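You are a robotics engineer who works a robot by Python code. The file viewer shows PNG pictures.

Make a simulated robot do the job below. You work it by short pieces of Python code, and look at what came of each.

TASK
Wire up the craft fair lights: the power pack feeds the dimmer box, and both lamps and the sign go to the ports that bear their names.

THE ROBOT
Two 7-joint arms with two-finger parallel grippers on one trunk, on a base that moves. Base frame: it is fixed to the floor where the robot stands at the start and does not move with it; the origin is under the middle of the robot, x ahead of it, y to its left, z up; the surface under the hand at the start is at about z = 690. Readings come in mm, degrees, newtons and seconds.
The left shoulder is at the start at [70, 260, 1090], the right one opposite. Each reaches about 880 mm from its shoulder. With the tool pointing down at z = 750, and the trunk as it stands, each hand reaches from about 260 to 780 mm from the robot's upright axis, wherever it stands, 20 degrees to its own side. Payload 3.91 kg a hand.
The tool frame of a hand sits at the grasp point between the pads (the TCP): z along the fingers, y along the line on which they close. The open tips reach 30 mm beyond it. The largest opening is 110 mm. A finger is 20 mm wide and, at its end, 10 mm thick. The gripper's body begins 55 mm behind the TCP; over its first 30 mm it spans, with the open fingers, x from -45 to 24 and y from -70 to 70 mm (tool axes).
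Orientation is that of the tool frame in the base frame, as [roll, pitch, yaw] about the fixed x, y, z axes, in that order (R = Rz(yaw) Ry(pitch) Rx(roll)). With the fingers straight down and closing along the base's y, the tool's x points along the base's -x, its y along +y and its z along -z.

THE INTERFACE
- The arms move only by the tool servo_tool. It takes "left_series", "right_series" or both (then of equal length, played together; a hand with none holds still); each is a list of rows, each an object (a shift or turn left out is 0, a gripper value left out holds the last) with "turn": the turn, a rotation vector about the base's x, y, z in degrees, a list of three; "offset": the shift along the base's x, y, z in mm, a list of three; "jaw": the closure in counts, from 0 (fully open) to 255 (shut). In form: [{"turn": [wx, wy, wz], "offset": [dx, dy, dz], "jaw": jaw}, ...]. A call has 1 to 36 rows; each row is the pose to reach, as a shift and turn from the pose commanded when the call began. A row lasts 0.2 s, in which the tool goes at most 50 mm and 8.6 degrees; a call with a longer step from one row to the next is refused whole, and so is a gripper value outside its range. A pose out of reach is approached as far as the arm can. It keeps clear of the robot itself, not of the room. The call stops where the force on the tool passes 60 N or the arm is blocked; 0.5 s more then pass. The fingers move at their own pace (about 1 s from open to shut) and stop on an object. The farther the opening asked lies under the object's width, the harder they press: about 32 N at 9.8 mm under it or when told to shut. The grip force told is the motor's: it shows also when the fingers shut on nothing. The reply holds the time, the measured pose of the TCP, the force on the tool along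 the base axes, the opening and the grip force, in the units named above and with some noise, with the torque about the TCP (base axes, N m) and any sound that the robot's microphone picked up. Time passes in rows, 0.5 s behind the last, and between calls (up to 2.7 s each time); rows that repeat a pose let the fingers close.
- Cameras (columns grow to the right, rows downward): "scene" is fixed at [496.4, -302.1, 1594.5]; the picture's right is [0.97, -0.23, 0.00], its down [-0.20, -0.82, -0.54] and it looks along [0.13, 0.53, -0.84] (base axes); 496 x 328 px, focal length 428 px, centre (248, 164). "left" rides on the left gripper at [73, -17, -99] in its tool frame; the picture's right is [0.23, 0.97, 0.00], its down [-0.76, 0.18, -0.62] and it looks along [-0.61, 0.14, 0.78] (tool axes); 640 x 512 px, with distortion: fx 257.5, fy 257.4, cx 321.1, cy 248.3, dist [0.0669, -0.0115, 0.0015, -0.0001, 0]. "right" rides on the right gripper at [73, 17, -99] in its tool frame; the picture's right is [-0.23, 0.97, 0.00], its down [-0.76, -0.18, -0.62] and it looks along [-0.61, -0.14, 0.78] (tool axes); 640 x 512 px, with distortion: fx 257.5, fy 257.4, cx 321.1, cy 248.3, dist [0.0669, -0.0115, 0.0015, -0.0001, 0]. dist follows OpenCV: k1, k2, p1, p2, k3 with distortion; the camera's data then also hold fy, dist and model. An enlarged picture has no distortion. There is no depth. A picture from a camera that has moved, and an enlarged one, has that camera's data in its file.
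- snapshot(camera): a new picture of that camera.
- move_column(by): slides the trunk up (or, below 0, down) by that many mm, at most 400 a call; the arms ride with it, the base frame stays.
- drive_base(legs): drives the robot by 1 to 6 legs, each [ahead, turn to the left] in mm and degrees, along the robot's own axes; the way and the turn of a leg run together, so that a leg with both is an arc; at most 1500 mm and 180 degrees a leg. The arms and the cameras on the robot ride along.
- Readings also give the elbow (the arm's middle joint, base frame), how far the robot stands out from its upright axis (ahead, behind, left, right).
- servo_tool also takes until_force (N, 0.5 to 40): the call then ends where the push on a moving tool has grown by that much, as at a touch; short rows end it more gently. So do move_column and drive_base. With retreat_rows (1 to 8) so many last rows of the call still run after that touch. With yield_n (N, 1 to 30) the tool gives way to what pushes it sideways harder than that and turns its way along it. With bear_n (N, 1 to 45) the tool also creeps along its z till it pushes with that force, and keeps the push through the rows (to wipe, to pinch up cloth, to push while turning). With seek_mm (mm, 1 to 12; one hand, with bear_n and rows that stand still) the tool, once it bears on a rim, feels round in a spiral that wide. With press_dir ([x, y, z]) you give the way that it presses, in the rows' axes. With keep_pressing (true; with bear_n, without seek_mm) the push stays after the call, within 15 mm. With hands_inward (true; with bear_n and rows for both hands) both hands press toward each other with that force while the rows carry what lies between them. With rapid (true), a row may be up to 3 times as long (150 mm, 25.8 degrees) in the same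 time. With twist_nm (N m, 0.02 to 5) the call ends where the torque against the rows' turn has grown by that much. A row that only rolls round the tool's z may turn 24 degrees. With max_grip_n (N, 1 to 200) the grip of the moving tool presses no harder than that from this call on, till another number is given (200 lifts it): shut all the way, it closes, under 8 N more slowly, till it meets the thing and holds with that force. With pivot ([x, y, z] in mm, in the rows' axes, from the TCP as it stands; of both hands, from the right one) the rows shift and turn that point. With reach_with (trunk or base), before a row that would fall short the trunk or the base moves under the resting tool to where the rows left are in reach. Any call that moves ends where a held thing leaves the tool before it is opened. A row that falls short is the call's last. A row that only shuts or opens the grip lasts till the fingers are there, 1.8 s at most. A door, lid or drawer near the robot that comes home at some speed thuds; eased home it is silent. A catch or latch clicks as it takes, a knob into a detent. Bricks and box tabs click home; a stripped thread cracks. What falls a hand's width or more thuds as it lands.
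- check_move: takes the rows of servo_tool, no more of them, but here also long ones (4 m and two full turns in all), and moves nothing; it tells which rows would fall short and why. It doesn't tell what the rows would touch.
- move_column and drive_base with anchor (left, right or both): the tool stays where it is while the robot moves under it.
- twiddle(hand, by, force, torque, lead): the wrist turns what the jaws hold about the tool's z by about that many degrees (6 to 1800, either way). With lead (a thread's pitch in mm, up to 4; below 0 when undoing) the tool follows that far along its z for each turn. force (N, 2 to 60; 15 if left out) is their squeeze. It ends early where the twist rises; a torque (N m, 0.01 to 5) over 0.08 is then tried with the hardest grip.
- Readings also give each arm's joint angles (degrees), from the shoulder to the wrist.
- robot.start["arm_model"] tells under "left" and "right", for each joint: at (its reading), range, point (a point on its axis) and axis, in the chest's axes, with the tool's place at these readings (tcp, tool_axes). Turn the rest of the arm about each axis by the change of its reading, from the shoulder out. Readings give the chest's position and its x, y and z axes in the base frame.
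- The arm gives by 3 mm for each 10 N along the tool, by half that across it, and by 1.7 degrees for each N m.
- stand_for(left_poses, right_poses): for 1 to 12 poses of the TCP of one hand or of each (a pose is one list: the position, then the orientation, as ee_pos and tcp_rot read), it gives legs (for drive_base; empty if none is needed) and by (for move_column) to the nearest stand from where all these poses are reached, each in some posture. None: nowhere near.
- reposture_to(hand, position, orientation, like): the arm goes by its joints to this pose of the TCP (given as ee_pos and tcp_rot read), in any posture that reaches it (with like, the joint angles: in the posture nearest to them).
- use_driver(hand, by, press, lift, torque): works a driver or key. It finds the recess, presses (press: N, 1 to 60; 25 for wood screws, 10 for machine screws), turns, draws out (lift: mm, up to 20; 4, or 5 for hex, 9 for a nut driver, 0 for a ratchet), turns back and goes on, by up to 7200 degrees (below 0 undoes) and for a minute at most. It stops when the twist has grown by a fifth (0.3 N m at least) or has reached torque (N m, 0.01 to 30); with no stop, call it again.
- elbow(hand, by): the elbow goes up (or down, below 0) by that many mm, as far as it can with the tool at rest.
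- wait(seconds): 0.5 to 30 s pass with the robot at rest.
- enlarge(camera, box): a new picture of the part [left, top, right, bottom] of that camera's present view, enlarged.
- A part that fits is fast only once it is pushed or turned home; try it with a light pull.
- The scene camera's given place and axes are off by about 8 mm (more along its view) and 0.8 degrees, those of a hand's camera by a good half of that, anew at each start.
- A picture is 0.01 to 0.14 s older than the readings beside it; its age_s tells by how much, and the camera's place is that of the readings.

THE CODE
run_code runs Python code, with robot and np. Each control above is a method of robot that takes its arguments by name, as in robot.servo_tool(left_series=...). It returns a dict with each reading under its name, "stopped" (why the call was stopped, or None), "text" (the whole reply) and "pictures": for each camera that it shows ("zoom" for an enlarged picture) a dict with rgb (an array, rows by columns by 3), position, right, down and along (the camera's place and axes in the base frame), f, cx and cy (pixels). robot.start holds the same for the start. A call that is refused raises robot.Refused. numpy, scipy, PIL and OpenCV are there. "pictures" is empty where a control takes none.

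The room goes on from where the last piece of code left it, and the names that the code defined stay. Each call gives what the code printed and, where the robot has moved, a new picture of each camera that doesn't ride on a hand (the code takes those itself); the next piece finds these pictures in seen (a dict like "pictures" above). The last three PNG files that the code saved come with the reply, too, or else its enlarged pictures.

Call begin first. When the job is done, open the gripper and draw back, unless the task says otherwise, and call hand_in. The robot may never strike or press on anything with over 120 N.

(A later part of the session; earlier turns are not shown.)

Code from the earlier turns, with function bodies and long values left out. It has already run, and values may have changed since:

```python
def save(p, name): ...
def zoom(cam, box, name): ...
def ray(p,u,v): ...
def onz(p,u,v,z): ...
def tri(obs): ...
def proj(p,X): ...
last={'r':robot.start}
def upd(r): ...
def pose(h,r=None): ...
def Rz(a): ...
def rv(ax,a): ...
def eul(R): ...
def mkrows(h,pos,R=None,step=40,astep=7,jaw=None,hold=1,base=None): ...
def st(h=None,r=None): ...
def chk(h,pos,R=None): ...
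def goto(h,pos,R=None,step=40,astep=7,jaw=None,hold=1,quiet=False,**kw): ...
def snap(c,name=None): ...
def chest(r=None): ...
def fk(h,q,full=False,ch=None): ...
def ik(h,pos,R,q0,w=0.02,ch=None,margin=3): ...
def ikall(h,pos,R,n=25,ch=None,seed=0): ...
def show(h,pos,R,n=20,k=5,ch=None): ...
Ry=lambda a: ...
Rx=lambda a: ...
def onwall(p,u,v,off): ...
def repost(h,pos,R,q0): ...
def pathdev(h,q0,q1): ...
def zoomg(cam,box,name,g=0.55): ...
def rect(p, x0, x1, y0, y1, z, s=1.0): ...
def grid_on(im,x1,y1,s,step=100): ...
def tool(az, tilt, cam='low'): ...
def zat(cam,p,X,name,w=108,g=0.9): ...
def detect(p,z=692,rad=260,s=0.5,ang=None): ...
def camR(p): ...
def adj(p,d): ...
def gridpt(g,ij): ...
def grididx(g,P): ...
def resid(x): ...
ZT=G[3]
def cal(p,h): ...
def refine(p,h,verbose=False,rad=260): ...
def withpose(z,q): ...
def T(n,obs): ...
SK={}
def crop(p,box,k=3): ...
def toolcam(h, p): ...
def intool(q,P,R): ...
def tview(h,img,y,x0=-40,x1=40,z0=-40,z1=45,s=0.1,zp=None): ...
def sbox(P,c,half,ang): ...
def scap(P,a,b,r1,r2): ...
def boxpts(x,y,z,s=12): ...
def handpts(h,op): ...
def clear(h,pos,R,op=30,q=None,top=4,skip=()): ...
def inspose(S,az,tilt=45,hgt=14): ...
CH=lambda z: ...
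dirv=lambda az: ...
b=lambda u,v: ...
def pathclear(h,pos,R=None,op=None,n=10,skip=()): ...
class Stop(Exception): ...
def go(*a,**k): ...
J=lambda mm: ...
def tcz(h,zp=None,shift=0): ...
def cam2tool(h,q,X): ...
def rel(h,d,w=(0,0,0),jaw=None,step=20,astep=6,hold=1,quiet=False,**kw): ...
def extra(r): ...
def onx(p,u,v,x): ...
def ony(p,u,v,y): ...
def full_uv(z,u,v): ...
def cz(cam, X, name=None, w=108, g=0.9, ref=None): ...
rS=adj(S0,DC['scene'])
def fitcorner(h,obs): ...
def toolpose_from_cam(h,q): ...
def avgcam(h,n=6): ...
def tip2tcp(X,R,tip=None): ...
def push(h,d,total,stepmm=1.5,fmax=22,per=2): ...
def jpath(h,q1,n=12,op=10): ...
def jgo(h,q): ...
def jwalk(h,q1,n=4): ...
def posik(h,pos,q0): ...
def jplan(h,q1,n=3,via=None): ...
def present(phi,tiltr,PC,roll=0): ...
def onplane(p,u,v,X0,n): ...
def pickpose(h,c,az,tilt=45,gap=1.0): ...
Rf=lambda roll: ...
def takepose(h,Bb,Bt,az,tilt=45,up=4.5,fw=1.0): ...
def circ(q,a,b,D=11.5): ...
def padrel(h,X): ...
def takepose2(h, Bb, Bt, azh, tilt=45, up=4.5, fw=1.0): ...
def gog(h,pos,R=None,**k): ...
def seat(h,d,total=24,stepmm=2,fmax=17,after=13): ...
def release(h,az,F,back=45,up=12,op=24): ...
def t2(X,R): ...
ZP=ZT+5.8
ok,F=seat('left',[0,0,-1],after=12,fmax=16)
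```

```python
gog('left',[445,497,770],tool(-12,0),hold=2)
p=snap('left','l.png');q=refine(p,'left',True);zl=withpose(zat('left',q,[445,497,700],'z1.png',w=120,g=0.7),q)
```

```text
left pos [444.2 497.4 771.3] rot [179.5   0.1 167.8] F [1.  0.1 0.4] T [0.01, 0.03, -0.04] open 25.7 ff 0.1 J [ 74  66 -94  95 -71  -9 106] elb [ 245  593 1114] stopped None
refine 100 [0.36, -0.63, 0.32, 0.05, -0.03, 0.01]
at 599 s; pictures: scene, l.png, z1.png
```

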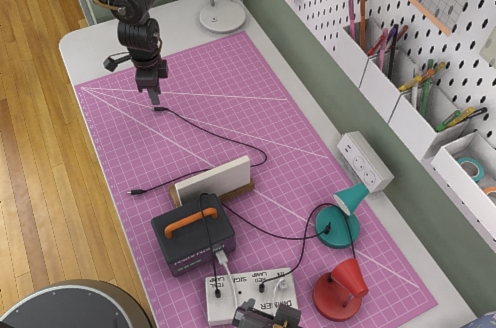

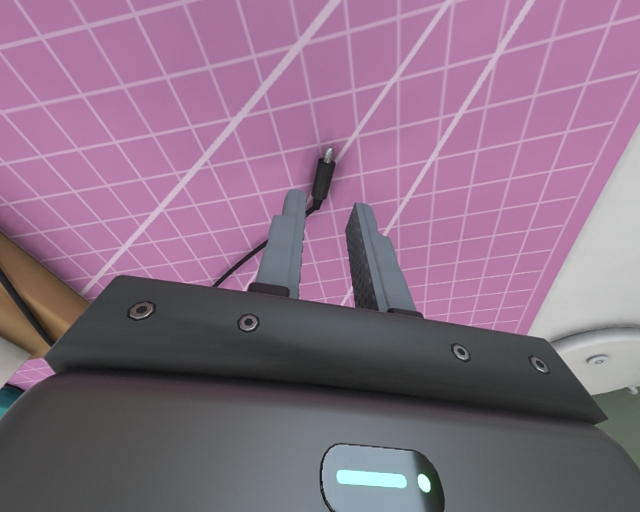

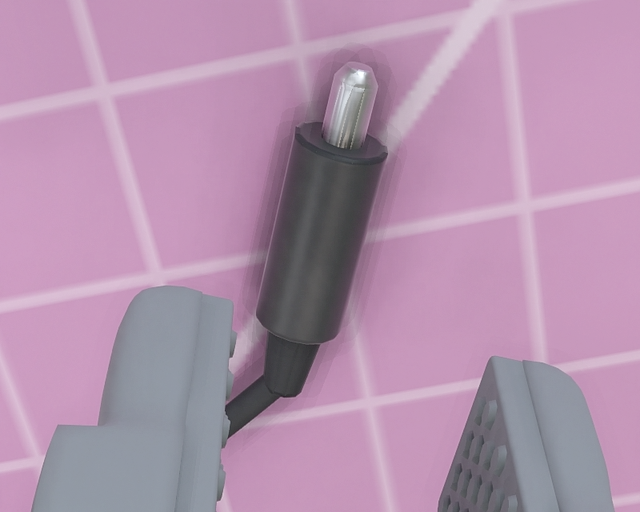

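```python
bf=onz(zl,341,143,ZP);br=onz(zl,298,324,ZP);daz=np.degrees(np.arctan2(*(bf-br)[1::-1]));print(bf,br,daz)
PL_,RL_=toolpose_from_cam('left',q)
Rd=tool(daz-180,0);c=(bf+br)/2;c[2]=ZT+1.5
pp=c-Rd.apply([1,1,29]);d=pp-PL_;w=(Rd*RL_.inv()).as_rotvec(degrees=True);print(d,w)
rel('left',d+[0,0,10],w,step=12,quiet=True)
rel('left',[0,0,-10],step=3,until_force=3)
z_grip=pose('left')[0][2]
rel('left',[0,0,0],jaw=255,hold=3)
assert 9<last['r']['left_opening']<12
rel('left',[0,0,30],step=10,quiet=True)
Rd2=tool(72-180,0)
gog('left',[545,555,z_grip+30],Rd2,step=12,astep=5)
goto('left',[545,555,z_grip+0.5],Rd2,step=4,until_force=3)
rel('left',[0,0,0],jaw=J(26),hold=3,quiet=True)
rel('left',[0,0,50],step=12)
p=snap('left','l.png')
```

```text
[430.3 499.3 699.5] [455.5 494.2 699.5] 168.4359776695391
[  0.7  -1.6 -46.5] [-0.2  0.1  0.8]
  >> left joints allow a turn about the tool's z of: [290.0, -70.0]
left pos [446.8 494.2 723.5] rot [-179.9    0.   168.7] F [ 0.4 -0.4 -0.7] T [-0.01, -0.01, -0.01] open 25.7 ff 0.0 J [ 68  63 -95  89 -65 -10 104] elb [ 257  585 1091] stopped None
  >> left joints allow a turn about the tool's z of: [290.0, -70.0]
left pos [446.9 494.3 723.4] rot [-179.9    0.   168.7] F [-0.6  0.5  0.5] T [0.0, 0.0, 0.01] open 10.6 ff 31.9 J [ 68  63 -95  89 -65 -10 104] elb [ 256  579 1093] stopped None
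  >> left_mean force: [0.13, 0.1, 0.1]
  >> right_mean force: [-0.09, 0.11, 0.0]
  >> left joints allow a turn about the tool's z of: [290.0, -70.0]
  >> left joints allow a turn about the tool's z of: [290.0, -70.0]
left pos [545.7 555.6 752.9] rot [179.7  -0.2  72.2] F [ 0.  -0.7 -0.3] T [-0.01, -0.01, -0.03] open 10.6 ff 31.8 J [  82   50 -113   58  -62   10   -7] elb [ 331  533 1121] stopped None
left pos [546.1 554.9 724. ] rot [-179.8    0.    71.8] F [ 1.4 -0.1  0. ] T [-0.03, 0.0, -0.02] open 10.6 ff 32.0 J [  78   48 -113   53  -59   12   -8] elb [ 336  519 1098] stopped None
  >> left_mean force: [0.25, 0.0, 0.04]
  >> right_mean force: [0.05, 0.1, 0.15]
  >> left joints allow a turn about the tool's z of: [180.0, -200.0]
left pos [546.1 555.8 774.1] rot [-179.9    0.    71.8] F [-0.4  0.7 -0.4] T [0.01, 0.05, 0.02] open 25.5 ff 0.1 J [  84   51 -112   59  -65   10   -7] elb [ 328  532 1135] stopped None
  >> left joints allow a turn about the tool's z of: [180.0, -190.0]
at 613 s; pictures: scene, l.png
```

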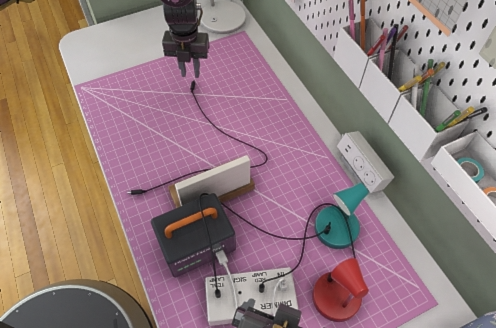

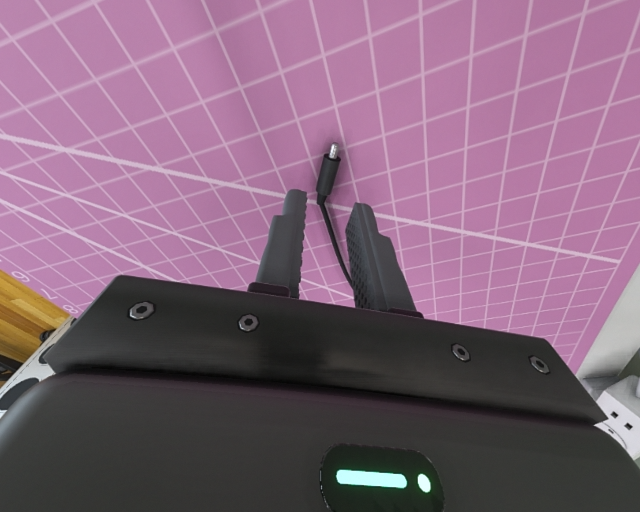

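```python
q=refine(p,'left');br=onz(q,324,191,ZP);tp=onz(q,335,144,ZP);aaz=np.degrees(np.arctan2(*(tp-br)[1::-1]));print(br,tp,aaz)
gc=tp-27*dirv(aaz)
pp,Rp=pickpose('left',gc,aaz,gap=0.3)
gog('left',pp+[0,0,50],Rp,jaw=J(24))
gog('left',pp+[0,0,20],Rp,step=12,hold=2)
p=snap('left');q=refine(p,'left',True);zl=withpose(zat('left',q,gc+8*dirv(aaz),'z1.png',w=120,g=0.7),q)
```

```text
[542.6 547.7 699.5] [552.4 579.9 699.5] 73.01137280165051
left pos [539.8 540.6 770.9] rot [-179.8  -44.8   72.8] F [ 0.4 -0.9 -1. ] T [-0.01, 0.0, 0.02] open 23.7 ff 0.0 J [  83   42 -121   82  -76  -41   32] elb [ 363  494 1116] stopped None
left pos [537.8 540.9 741.2] rot [-179.6  -45.2   72.8] F [-0.7 -0.2 -0.2] T [0.02, -0.02, 0.01] open 23.7 ff 0.0 J [  79   41 -122   78  -72  -42   31] elb [ 367  489 1095] stopped None
refine 109 [-1.99, -1.57, 0.79, -0.01, 0.06, 0.02]
at 617 s; pictures: scene, z1.png
```

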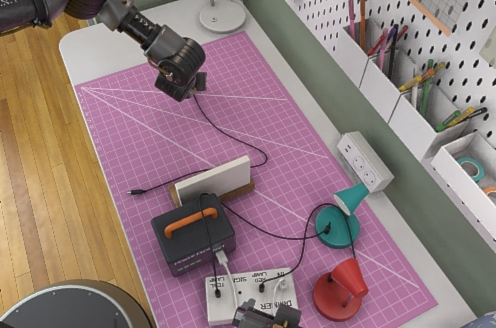

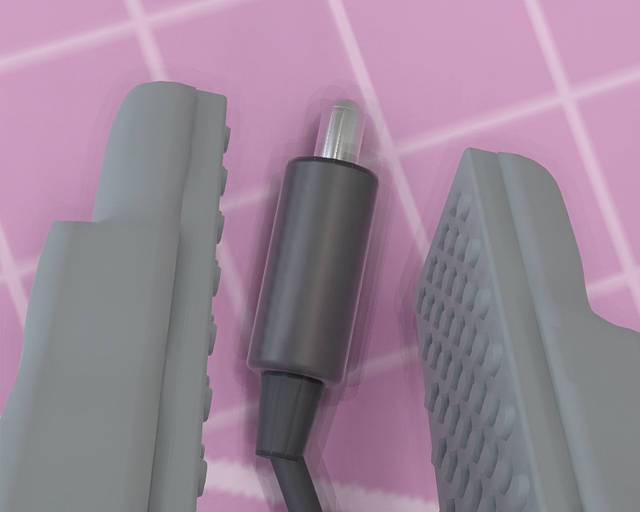

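```python
bf=onz(zl,332,171,ZP);br=onz(zl,295,373,ZP);tp=onz(zl,346,101,ZP);aaz=np.degrees(np.arctan2(*(tp-br)[1::-1]));print(bf,br,tp,aaz)
PL_,RL_=toolpose_from_cam('left',q)
pp,Rp=pickpose('left',bf-17.8*dirv(aaz),aaz,gap=0);d=pp-PL_;w=(Rp*RL_.inv()).as_rotvec(degrees=True);print(d,w)
rel('left',d+[0,0,3],w,step=5,until_force=3,quiet=True)
push('left',[0,0,-1],6,stepmm=1,fmax=1.3)
rel('left',[0,0,0.9],quiet=True)
rel('left',[0,0,0],jaw=255,hold=3)
rel('left',[0,0,30],step=10)
zl=cz('left',pose('left')[0]+Rp.apply([5,0,30]),'z2.png',w=107,g=0.7);ZLd=zl
```

```text
[550.1 572.2 699.5] [542.1 547.8 699.5] [553.1 580.9 699.5] 71.55103974968169
[  2.3  -2.  -20.3] [-0.4 -0.2 -1.4]
  >> left joints allow a turn about the tool's z of: [210.0, -360.0]
1 moved 0.2 F [ 0.  -0.2  0. ] T [0.02, -0.05, -0.02] [] 
2 moved 3.4 F [0.2 0.1 0.4] T [0.03, 0.01, -0.02] [] 
3 moved 3.8 F [0.4 0.2 2.2] T [0.05, 0.0, -0.01] [] 
  >> left joints allow a turn about the tool's z of: [210.0, -360.0]
left pos [542.2 539.5 720.2] rot [179.8 -44.8  72.2] F [-0.9  0.1  0.7] T [0.02, 0.01, 0.0] open 10.2 ff 32.3 J [  77   40 -123   76  -68  -41   29] elb [ 367  483 1084] stopped None
  >> left_mean force: [0.02, 0.06, 0.64]
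  >> right_mean force: [-0.02, 0.15, 0.02]
  >> left joints allow a turn about the tool's z of: [210.0, -360.0]
left pos [541.8 538.6 751.4] rot [179.8 -44.7  72.2] F [ 0.5 -0.5 -0.2] T [-0.01, -0.02, -0.03] open 10.2 ff 32.3 J [  81   41 -122   80  -72  -41   31] elb [ 365  490 1104] stopped None
  >> left joints allow a turn about the tool's z of: [210.0, -150.0]
at 623 s; pictures: scene, z2.png
```

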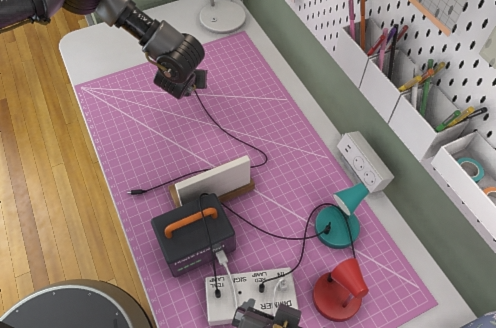

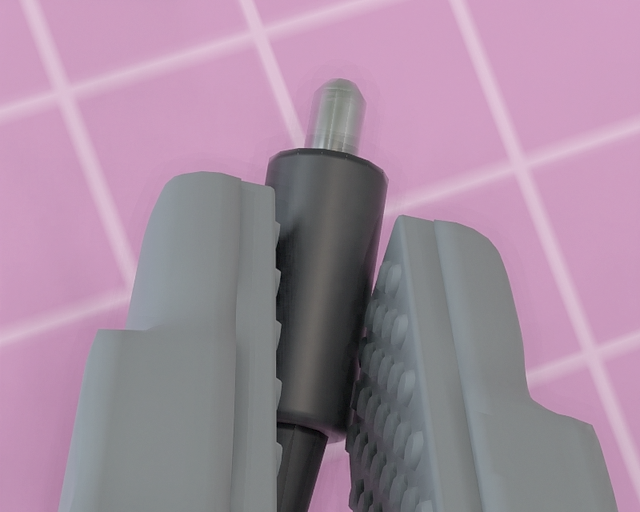

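```python
gog('left',[570,500,880],tool(45,52,'up'),step=15)
gog('left',[600,470,960],tool(0,60,'up'),step=15)
gog('left',[570,450,1120],tool(-20,80,'up'),step=12)
zs=cz('scene',[520,330,720],'z1.png',w=220)
gog('left',[540,400,1290],tool(-25,88,'up'),step=10)
zs=cz('scene',[520,330,720],'z2.png',w=220)
```

```text
left pos [569.7 500.8 880.2] rot [179.8 -52.2  45.1] F [ 0.  -0.7 -0.3] T [0.0, -0.02, -0.03] open 10.3 ff 32.1 J [  98   50 -125  106  -72  -54   15] elb [ 337  532 1188] stopped None
left pos [599.4 469.5 959.4] rot [-179.6  -60.    -0.6] F [-0.1  0.7 -0.4] T [-0.01, 0.02, 0.01] open 10.1 ff 32.5 J [ 101   76 -120  113  -14  -33  -75] elb [ 189  622 1174] stopped None
left pos [ 569.2  450.4 1120.9] rot [177.7 -80.  -17.8] F [-0.1 -0.3  0. ] T [-0.03, 0.0, 0.02] open 10.1 ff 32.3 J [ 107   89 -107  118   -9   -9  -88] elb [ 110  637 1170] stopped None
left pos [ 539.8  400.  1290.6] rot [-171.3  -87.6  -33.7] F [-1.2  0.2 -0.5] T [0.0, -0.03, 0.02] open 10.1 ff 32.1 J [119  85 -88 122 -30  -7 -72] elb [ 125  634 1199] stopped None
at 636 s; pictures: scene, z1.png, z2.png
```

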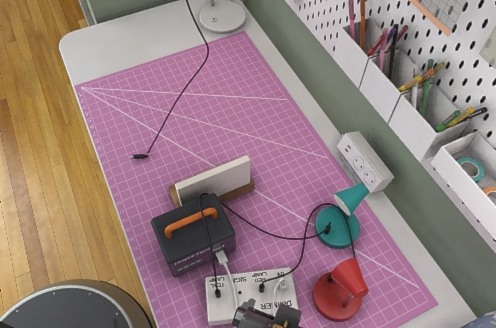

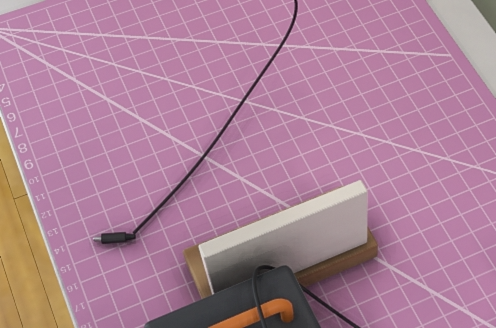

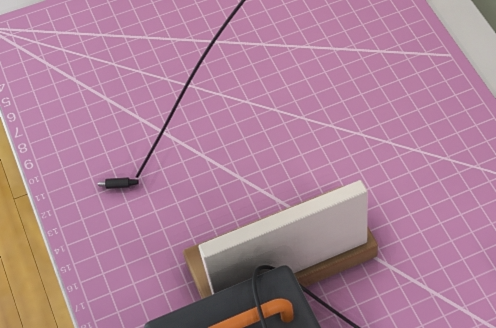

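```python
gog('left',[520,380,1370],tool(-25,90,'up'),step=6)
gog('left',[520,370,1480],tool(-25,92,'up'),step=6)
gog('left',[600,280,1585],tool(-25,95,'up'),step=8,hold=3)
upd(robot.wait(seconds=3))
zs=cz('scene',[590,280,880],'z1.png',w=160)
gog('left',[650,170,1590],tool(-22,95,'up'),step=8)
gog('left',[610,15,1590],tool(-25,95,'up'),step=8,hold=3)
gog('right',[600,-90,925],tool(85,45),step=20,jaw=J(40))
upd(robot.wait(seconds=15))
p=snap('right','r.png')
```

```text
left pos [ 521.5  379.7 1369. ] rot [ 45.7 -89.6 109.2] F [-0.2  0.5 -0.1] T [0.02, 0.0, 0.02] open 10.1 ff 31.9 J [126  80 -80 120 -41  -6 -63] elb [ 147  627 1228] stopped None
left pos [ 520.1  371.1 1480.3] rot [ -2.7 -87.9 157.6] F [-0.3 -1.2 -0.6] T [-0.06, 0.05, -0.01] open 10.1 ff 32.3 J [136  69 -76 107 -52  -1 -61] elb [ 182  602 1293] stopped None
left pos [ 599.4  280.9 1583.9] rot [ -2.5 -85.  157.7] F [-0.6 -0.8 -0.9] T [0.0, 0.03, -0.01] open 10.1 ff 32.0 J [138  46 -79  82 -49  -5 -65] elb [ 259  509 1383] stopped None
left pos [ 651.3  168.3 1590.1] rot [  4.6 -85.1 153.1] F [-0.4 -0.1 -0.2] T [-0.02, -0.04, -0.01] open 10.1 ff 32.0 J [137  30 -82  74 -46 -14 -61] elb [ 303  418 1419] stopped None
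left pos [ 608.2   14.6 1590.9] rot [ -2.1 -84.8 157.2] F [-0.7  0.9 -0.5] T [-0.02, 0.02, -0.02] open 10.1 ff 32.2 J [140  15 -81  74 -50 -22 -50] elb [ 311  323 1456] stopped None
right pos [598.8 -89.  924.6] rot [180.   44.9 -95. ] F [-0.5  0.4  0.5] T [-0.01, 0.0, -0.01] open 40.7 ff 0.1 J [ 84  33 -89  87 -48  17  64] elb [ 404 -440 1132] stopped None
at 679 s; pictures: scene, z1.png, r.png
```

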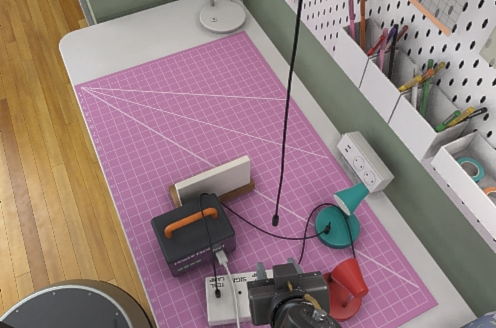

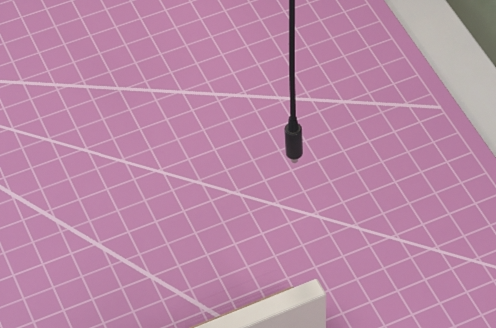

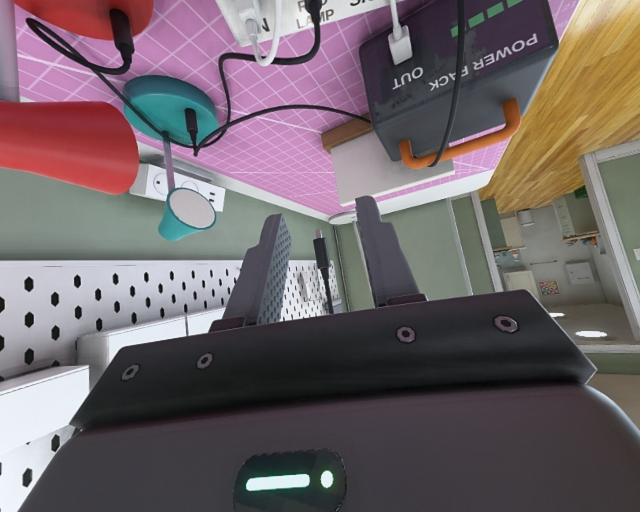

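```python
Xh=T('plug',[(rS,275.5,219),(cal(p,'right'),321,252)])
pg,Rg=takepose('right',Xh-[0,0,13],Xh+[0,0,13],85)
gog('right',pg-36*dirv(85),Rg,step=15,hold=2)
upd(robot.wait(seconds=10))
zs=cz('scene',Xh,'z1.png',w=83,g=0.7);zr=cz('right',Xh,'z2.png',w=107,g=0.7)
```

```text
plug [623.7   6.9 914.3] [0.3 0.3]
right pos [619.3 -45.  932.3] rot [180.   44.9 -95.1] F [-0.7 -0.1  0.5] T [0.01, 0.01, -0.01] open 40.7 ff 0.1 J [ 86  25 -91  81 -47  18  66] elb [ 426 -393 1139] stopped None
at 693 s; pictures: scene, z1.png, z2.png
```

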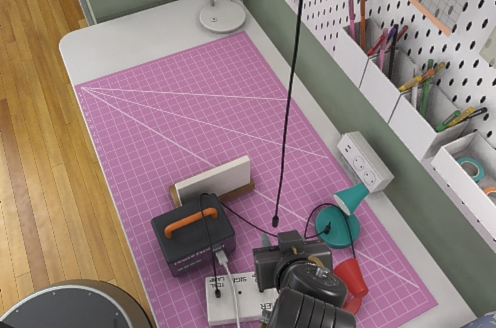

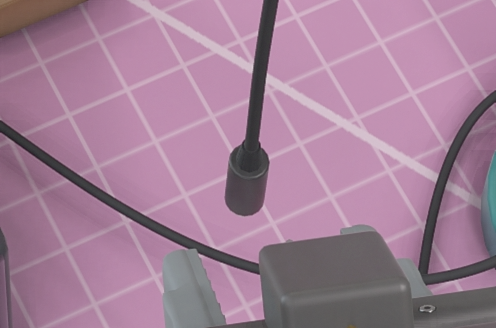

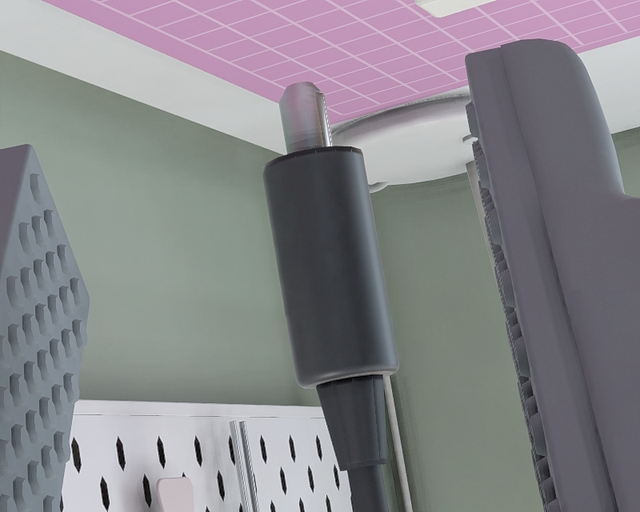

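```python
Bt=T('top',[(zs,249,161),(zr,348,375)]);Bb=T('bot',[(zs,245,199),(zr,314,161)])
PR,RR=toolpose_from_cam('right',zr)
pg,Rg=takepose2('right',Bb,Bt,85,up=7,fw=1);d=pg-PR;w=(Rg*RR.inv()).as_rotvec(degrees=True);print(d,w)
rel('right',d,w,step=8,hold=2)
rel('right',[0,0,0],jaw=J(18),hold=2,quiet=True)
rel('right',[0,0,0],jaw=255,hold=3)
zr=cz('right',(Bb+Bt)/2,'z2.png',w=107,g=0.7);ZRc=zr
```

```text
top [621.6   0.8 929.5] [0.2 0.2]
bot [621.5   0.5 904.3] [0.4 0.4]
[ 1.  32.   6.9] [-0.6  0.1  0.2]
right pos [620.8 -12.5 939. ] rot [179.9  44.4 -94.7] F [ 0.8 -0.9 -0.2] T [0.0, 0.01, 0.0] open 40.7 ff 0.1 J [ 86  21 -90  78 -48  17  67] elb [ 433 -369 1145] stopped None
  >> left_mean force: [-0.58, -0.19, -0.42]
  >> right_mean force: [0.7, 0.22, 0.32]
  >> right joints allow a turn about the tool's z of: [120.0, -270.0]
  >> left_mean force: [-0.12, 0.16, -0.49]
  >> right_mean force: [-0.02, -0.33, 0.2]
  >> right joints allow a turn about the tool's z of: [120.0, -270.0]
right pos [621.1 -12.6 939.3] rot [179.8  44.4 -94.8] F [-0.3 -0.9 -0.6] T [0.02, -0.02, 0.01] open 10.8 ff 31.4 J [ 86  21 -90  78 -48  17  67] elb [ 433 -369 1145] stopped None
  >> left_mean force: [-0.05, 0.05, -0.43]
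  >> right_mean force: [0.08, -0.02, 0.05]
  >> right joints allow a turn about the tool's z of: [120.0, -270.0]
at 697 s; pictures: scene, z2.png
```

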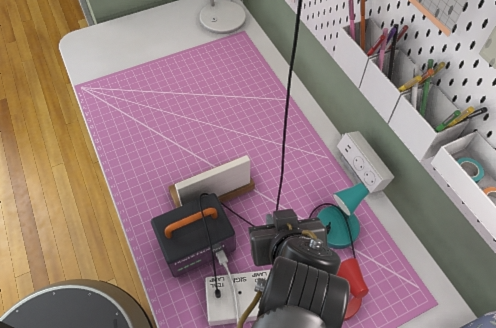

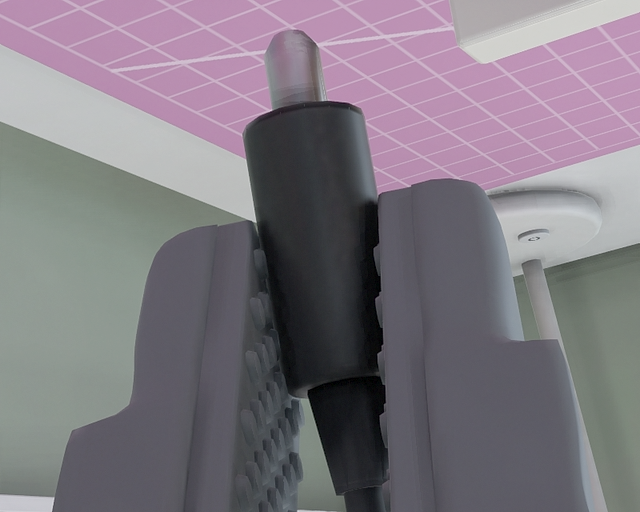

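```python
gog('left',[640,130,1330],tool(-35,85,'up'),step=20,quiet=True)
gog('left',[670,170,1130],tool(-50,70,'up')*Rz(-60),step=20,quiet=True)
gog('left',[680,190,1060],tool(-60,60)*Rz(50),step=20,quiet=True)
gog('left',[680,170,1000],tool(-100,42),step=20)
gog('right',[542,-90,880],tool(83.4,45),step=15,hold=2)
upd(robot.wait(seconds=1))
p=snap('left','l.png');p2=snap('right')
PR,RR=toolpose_from_cam('right',cal(p2,'right'));Xp=PR+RR.apply([8,0,30])
zl=cz('left',Xp,'z1.png',w=107,g=0.7);zr=cz('right',Xp,'z2.png',w=107,g=0.7)
```

```text
left pos [ 680.6  169.8 1002.9] rot [-179.9   41.9   80. ] F [ 0.8  0.7 -1.1] T [-0.01, -0.03, 0.02] open 10.2 ff 32.1 J [ 101   14 -116   37  -66   65   26] elb [ 442  325 1218] stopped None
right pos [542.5 -90.2 880.5] rot [-179.9   45.   -96.7] F [0.5 0.  0.1] T [-0.02, 0.02, -0.03] open 10.8 ff 31.9 J [ 78  38 -89 101 -44   6  68] elb [ 384 -469 1095] stopped None
at 713 s; pictures: scene, l.png, z1.png, z2.png
```

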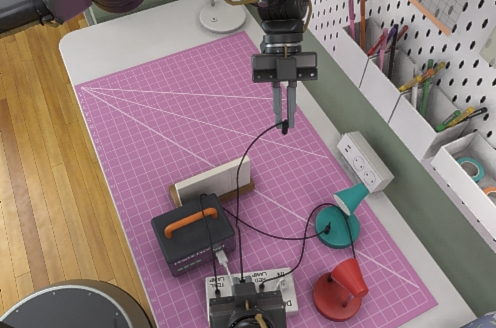

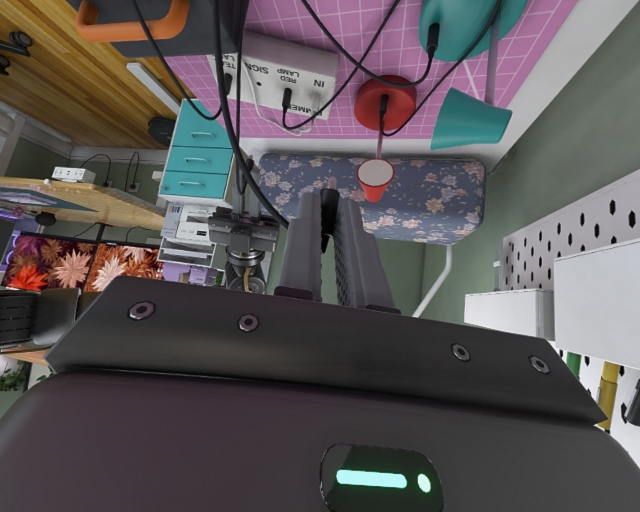

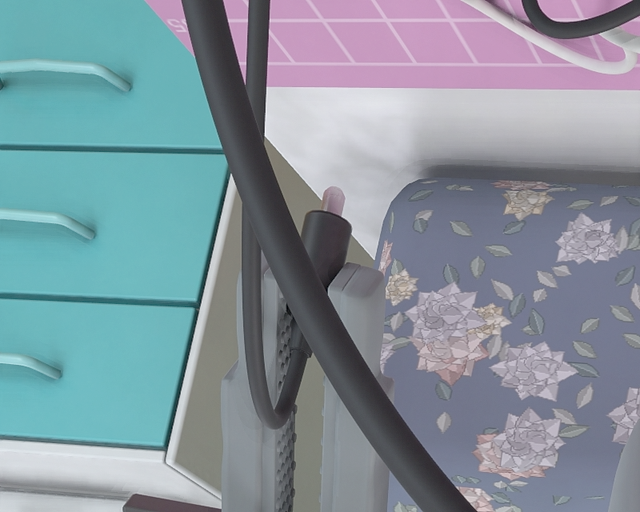

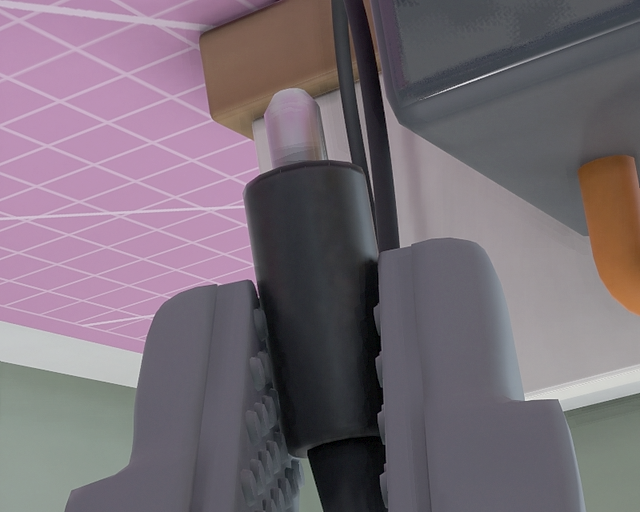

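```python
PR,RR=toolpose_from_cam('right',zr);zlt=intool(zl,PR,RR);zrt=tcz('right',zr)
tp=T('tip',[(zlt,335,189),(zrt,292,93)]);bf=circ(zrt,(244,188),(366,170),11.9);print(bf,bf+9.3*.7071*np.array([1,0,1]))
TIP=tp;Ri=tool(83.4,45)
goto('right',tip2tcp(SK['SIGN']+[0,0,45],Ri),Ri,step=8,quiet=True,until_force=4)
goto('right',tip2tcp(SK['SIGN']+[0,0,7],Ri),Ri,step=5,hold=3,until_force=4)
zr=cz('right',SK['SIGN']+[0,0,8],'z1.png',w=107,g=0.8);zl=cz('left',SK['SIGN']+[0,0,8],'z2.png',w=107,g=0.8)
```

```text
tip [19.1 -0.9 43.5] [0.5 0.5]
[13.5 -0.2 35.4] [20.1 -0.2 42. ]
right pos [539.2 -68.8 785.5] rot [-179.9   45.   -96.7] F [ 0.  -0.5  0.1] T [-0.02, 0.03, -0.02] open 10.8 ff 31.8 J [ 69  33 -92  92 -37   4  59] elb [ 382 -439 1035] stopped None
at 718 s; pictures: scene, z1.png, z2.png
```

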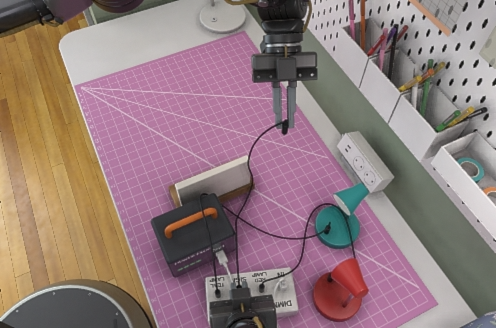

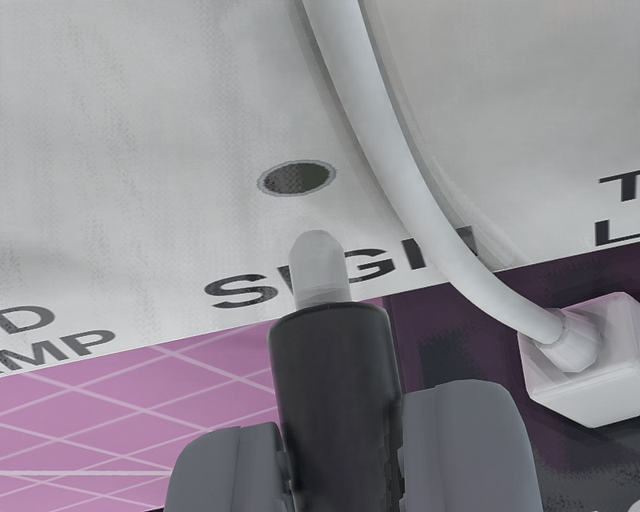

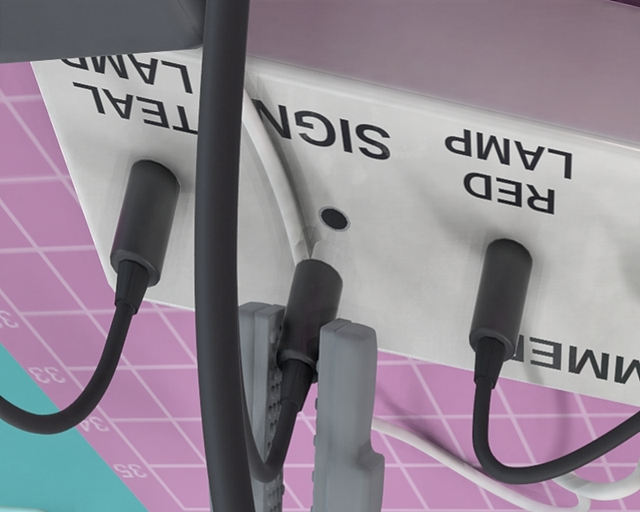

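```python
d=T('sock',[(zr,297,178),(zl,334,218)])-T('tip',[(zr,316,235),(zl,325,244)]);print(d)
rel('right',[d[0],d[1],d[2]+2.3],step=3,hold=3,quiet=True)
zr=cz('right',SK['SIGN']+[0,0,8],'z1.png',w=107,g=0.8);zl=cz('left',SK['SIGN']+[0,0,8],'z2.png',w=107,g=0.8)
```

```text
sock [543.7 -51.6 733.4] [0.4 0.4]
tip [542.5 -52.7 740.2] [0.4 0.4]
[ 1.3  1.1 -6.7]
  >> left_mean force: [-0.27, -0.04, -0.01]
  >> right_mean force: [0.12, -0.04, -0.12]
  >> right joints allow a turn about the tool's z of: [130.0, -250.0]
at 719 s; pictures: scene, z1.png, z2.png
```

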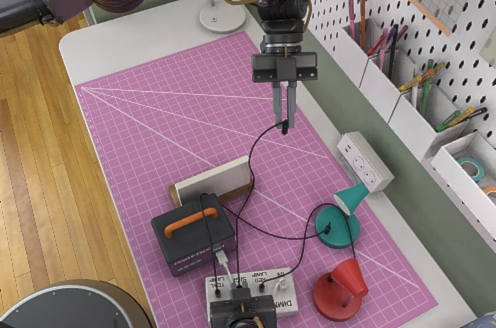

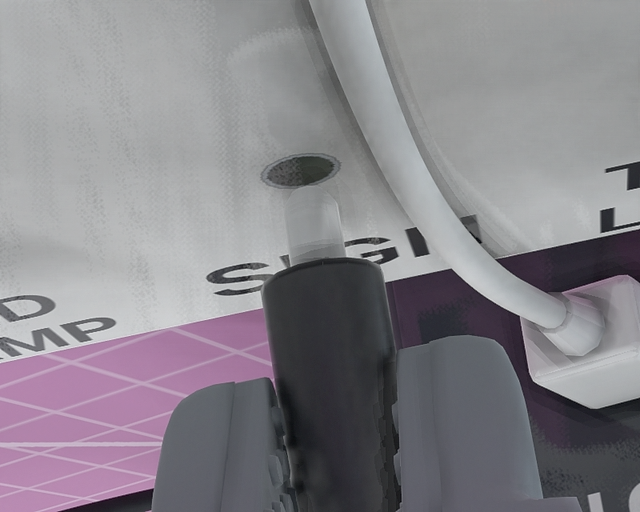

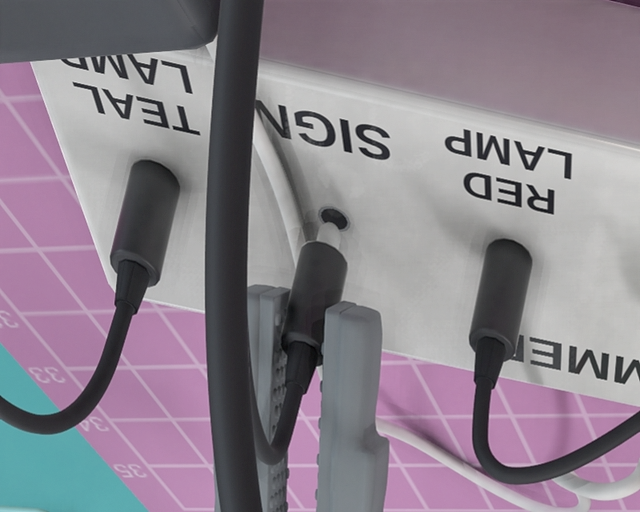

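```python
d=T('sock',[(zr,301,171),(zl,334,218)])-T('tip',[(zr,311,190),(zl,330,225)]);print(d)
rel('right',[d[0],d[1],0],quiet=True)
ok,F=seat('right',[0,0,-1],after=12);print(ok,F)
zr=cz('right',SK['SIGN']+[0,0,8],'z1.png',w=107,g=0.8);zl=cz('left',SK['SIGN']+[0,0,8],'z2.png',w=107,g=0.8)
```

```text
sock [543.2 -52.1 732.9] [0.7 0.7]
tip [542.6 -52.  735.1] [0.7 0.7]
[ 0.6 -0.  -2.2]
  >> right joints allow a turn about the tool's z of: [130.0, -250.0]
2 moved 1.0 F [ 0.4 -0.4 -0.1] [] 
4 moved 1.7 F [-0.1  0.2  0.5] [] 
6 moved 3.2 F [-0.6 -0.4  2.8] [] 
8 moved 6.0 F [-0.5 -0.5  5.1] [] 
10 moved 6.6 F [-2.8  0.7  6.1] [] 
12 moved 7.1 F [-1.6 -0.4  8.2] [] 
14 moved 9.9 F [-0.5 -1.3  8.5] [] 
16 moved 11.7 F [-1.9 -0.8  8.1] ['heard: snap'] 
18 moved 11.8 F [-2.2 -1.1 10.3] [] 
20 moved 11.8 F [-1.1 -2.5 13.8] [] 
True 13.75
at 729 s; pictures: scene, z1.png, z2.png
```

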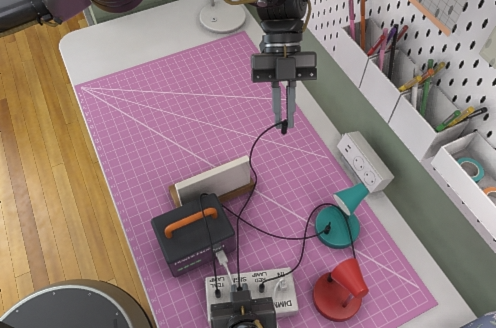

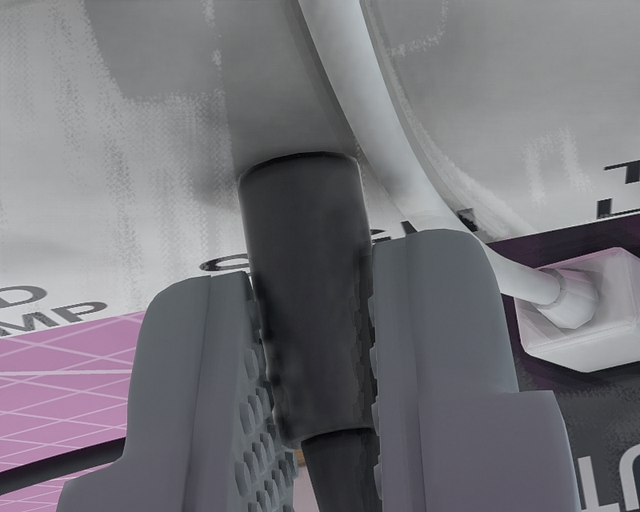

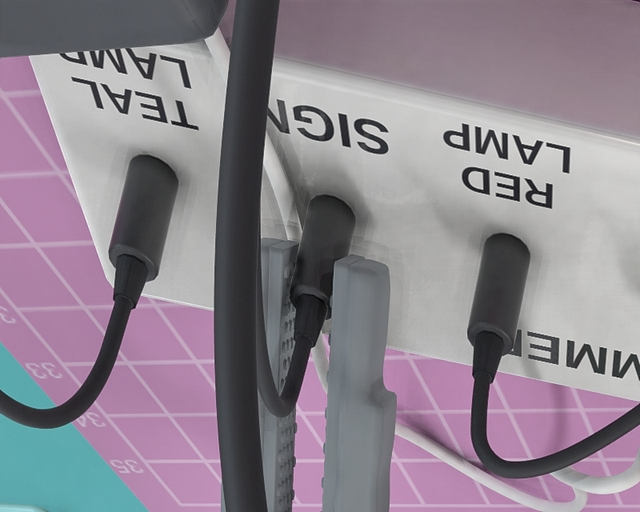

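```python
release('right',83.4,F,op=22)
goto('right',pose('right')[0]+[0,-10,130],None,step=10,until_force=4,quiet=True)
gog('right',[560,-130,990],tool(65,50),jaw=0)
gog('left',[690,150,930],tool(-25,45),step=15)
upd(robot.wait(seconds=1))
p=snap('left');PL_,RL_=toolpose_from_cam('left',cal(p,'left'));Xp=PL_+RL_.apply([3,0,33])
zl=cz('left',Xp,'z1.png',w=107,g=0.7);zr=cz('right',Xp,'z2.png',w=107,g=0.7)
```

```text
>> right joints allow a turn about the tool's z of: [130.0, -250.0]
  >> left_mean force: [-0.09, -0.03, -0.02]
  >> right_mean force: [-0.21, 0.85, 0.6]
  >> right joints allow a turn about the tool's z of: [130.0, -250.0]
right pos [ 533.5 -113.2  780.6] rot [-179.7   45.1  -96.7] F [-0.3  0.3  0.6] T [0.01, -0.02, 0.0] open 21.7 ff 0.1 J [ 69  38 -94  94 -36   7  56] elb [ 364 -474 1043] stopped None
  >> right joints allow a turn about the tool's z of: [130.0, -250.0]
right pos [ 559.5 -129.5  989.9] rot [-179.6   50.  -114.4] F [ 0.1 -0.1  0.1] T [-0.02, 0.01, -0.03] open 110.0 ff 0.1 J [ 85  47 -81 112 -46  -1  89] elb [ 349 -515 1139] stopped None
left pos [690.3 150.1 930.9] rot [179.9  45.2 155. ] F [-0.2  0.2 -0.2] T [0.0, 0.02, -0.03] open 10.4 ff 32.1 J [ 74  32 -72  91 -56 -33 105] elb [ 397  433 1086] stopped None
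at 745 s; pictures: scene, z1.png, z2.png
```

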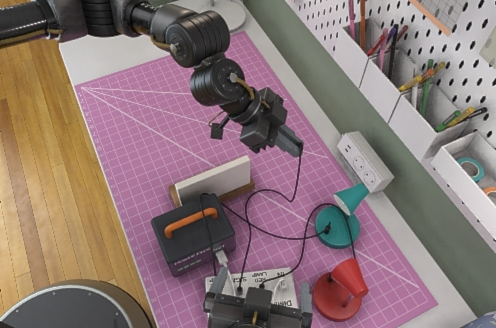

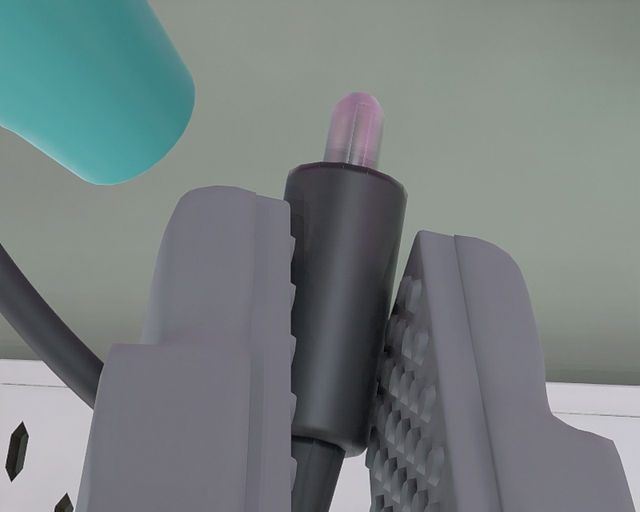

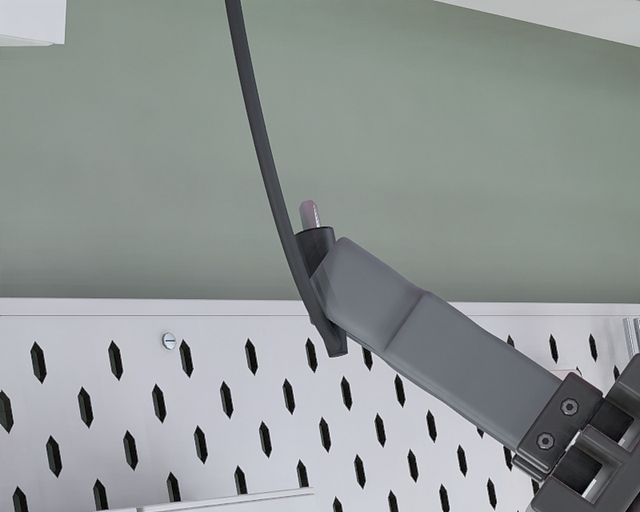

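```python
zrt=intool(zr,PL_,RL_);zlt=tcz('left',zl)
tp=T('tip',[(zrt,307,201),(zlt,360,97)]);re=ony(zrt,337,355,tp[1]);ax=(tp-re)/np.linalg.norm(tp-re);an=np.degrees(np.arctan2(ax[0],ax[2]));print(an,padrel('left',tp))
bf=circ(zlt,(286,175),(407,193),11.8);tp2=bf+9.3*.7071*np.array([1,0,1]);print(tp2,padrel('left',tp2))
o,dv=ray(zlt,360,97);TIPL=o+dv*(((tp+tp2)/2-o)@dv);print(TIPL)
RiL=tool(-75,an)
gog('left',[700,290,860],tool(-55,45),step=12)
goto('left',t2([640,310,780],RiL),RiL,step=8,astep=3,until_force=3)
goto('left',t2([545,262,765],RiL),RiL,step=8,astep=3,until_force=3,hold=2)
p=snap('left','l.png')
```

```text
tip [14.2  1.4 45.4] [0. 0.]
43.8992320047189 {'up': -14.8, 'fw': 9.3, 'y': 0.4}
[15.4  1.2 43.6] {'up': -14.4, 'fw': 7.2, 'y': 0.2}
[14.6  1.3 44.4]
left pos [699.4 291.3 859.9] rot [-179.8   44.8  125.5] F [-0.1  0.1 -0.3] T [0.04, 0.0, 0.05] open 10.4 ff 32.3 J [ 72  42 -76  65 -49  13  56] elb [ 361  487 1078] stopped None
left pos [633.8 327.8 823.7] rot [179.9  43.9 104.5] F [-0.4 -1.   0.6] T [0.01, -0.02, 0.02] open 10.3 ff 32.0 J [ 72  45 -84  61 -55  30  34] elb [ 345  504 1080] stopped None
left pos [538.9 280.9 805.6] rot [-179.9   44.   105. ] F [ 0.4 -0.3  0.1] T [-0.01, 0.0, 0.07] open 10.4 ff 32.7 J [ 62  56 -79  93 -45  14  48] elb [ 281  562 1062] stopped None
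at 757 s; pictures: scene, l.png
```

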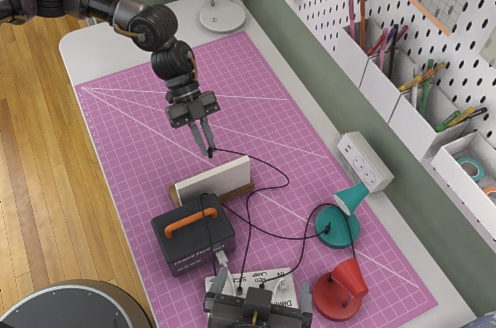

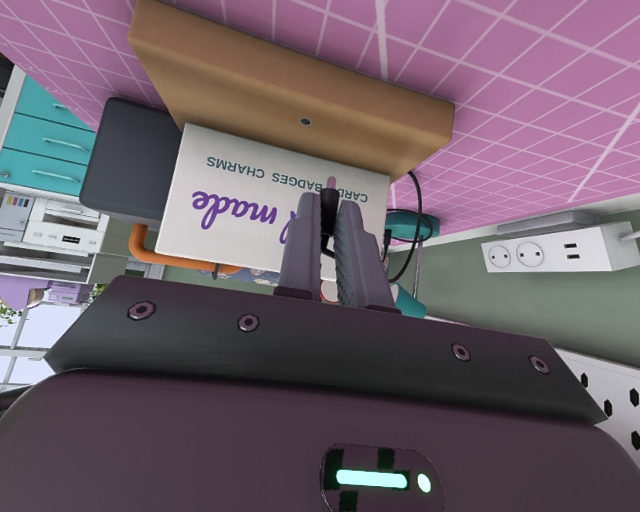

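```python
q=refine(p,'left',True);zl=withpose(zat('left',q,SK['sign'],'z1.png',w=107),q);print(proj(zl,[SK['sign']]))
PL_,RL_=toolpose_from_cam('left',q);tipw=PL_+RL_.apply(TIPL)
d=SK['sign']-7*dirv(-75)+[0,0,3.5]-tipw;print(d)
rel('left',[d[0],d[1],d[2]+10],step=6,until_force=3,quiet=True)
rel('left',[0,0,-10],step=3,until_force=3,quiet=True)
push('left',[0,0,-1],8,stepmm=1,fmax=1.2)
zl=cz('left',SK['sign']+[0,0,8],'z2.png',w=107,g=0.8)
```

```text
refine 12 [-0.69, -0.32, -0.57, 0.01, -0.07, -0.19]
[[318.  251.2]]
[-16.5 -17.  -38.3]
  >> left joints allow a turn about the tool's z of: [230.0, -130.0]
  >> left joints allow a turn about the tool's z of: [230.0, -130.0]
1 moved 0.1 F [ 0.   0.1 -0.3] T [0.0, 0.01, 0.02] [] 
2 moved 2.0 F [ 0.4 -0.1 -0.4] T [-0.01, 0.03, -0.02] [] 
3 moved 3.4 F [-0.1 -0.2  0.1] T [0.04, -0.02, 0.01] [] 
4 moved 3.6 F [-0.5  0.3  2.4] T [-0.02, -0.03, 0.0] []
at 764 s; pictures: scene, z1.png, z2.png
```

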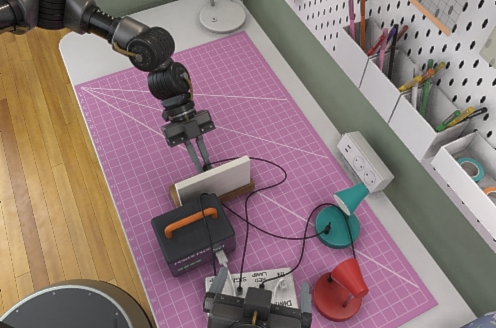

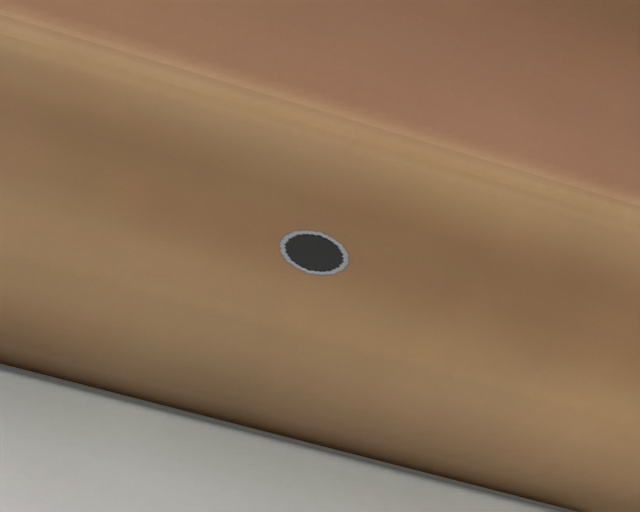

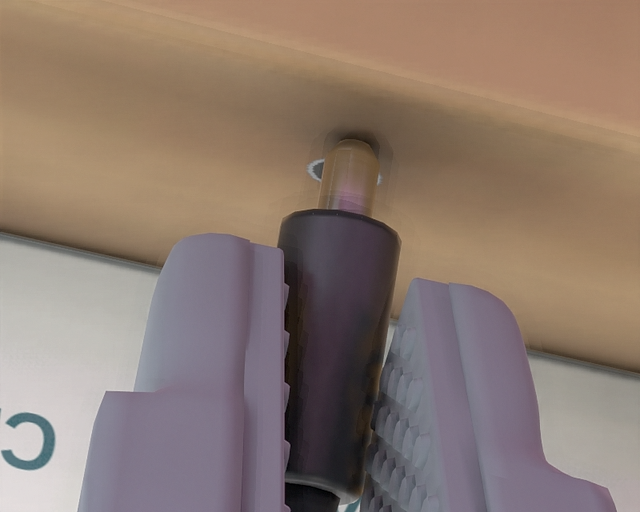

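```python
a=onz(zl,345,174,722.8);b=onz(zl,353.5,143.5,722.8);print(a,b,a-b)
rel('left',[0,0,3],quiet=True)
rel('left',[(a-b)[0],(a-b)[1],0],step=4,hold=3,quiet=True)
zl=cz('left',SK['sign']+[0,0,8],'z2.png',w=107,g=0.8)
```

```text
[530.  240.5 722.8] [527.2 247.8 722.8] [ 2.8 -7.3  0. ]
  >> left joints allow a turn about the tool's z of: [230.0, -130.0]
  >> left_mean force: [0.19, -0.16, -0.6]
  >> right_mean force: [-0.17, 0.09, 0.28]
  >> left joints allow a turn about the tool's z of: [230.0, -130.0]
at 766 s; pictures: scene, z2.png
```

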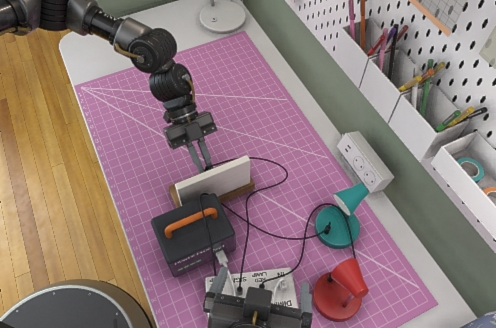

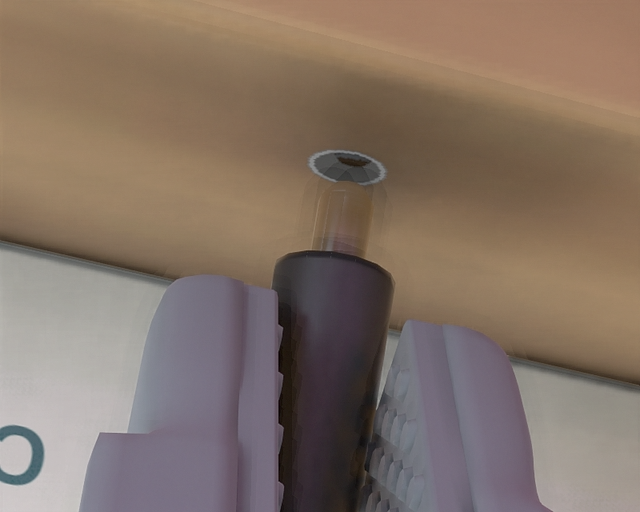

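```python
ok,F=seat('left',[0,0,-1],after=12,fmax=15);print(ok,F)
zl=cz('left',SK['sign']+[0,0,8],'z1.png',w=107,g=0.8)
```

```text
2 moved 1.1 F [-0.1  0.1  0.1] [] 
4 moved 2.5 F [-0.9 -0.8  1.8] [] 
6 moved 5.5 F [-1.5 -1.4  3.7] [] 
8 moved 5.3 F [-1.1 -0.1  5.4] [] 
10 moved 7.2 F [-1.4  0.3  7.7] [] 
12 moved 6.3 F [-2.3  0.6  9.9] [] 
14 moved 10.2 F [-0.1 -0.1  8.2] ['heard: snap'] 
16 moved 11.6 F [1.1 0.1 9.7] [] 
18 moved 11.7 F [ 0.4  0.6 13.1] [] 
True 13.05
at 774 s; pictures: scene, z1.png
```

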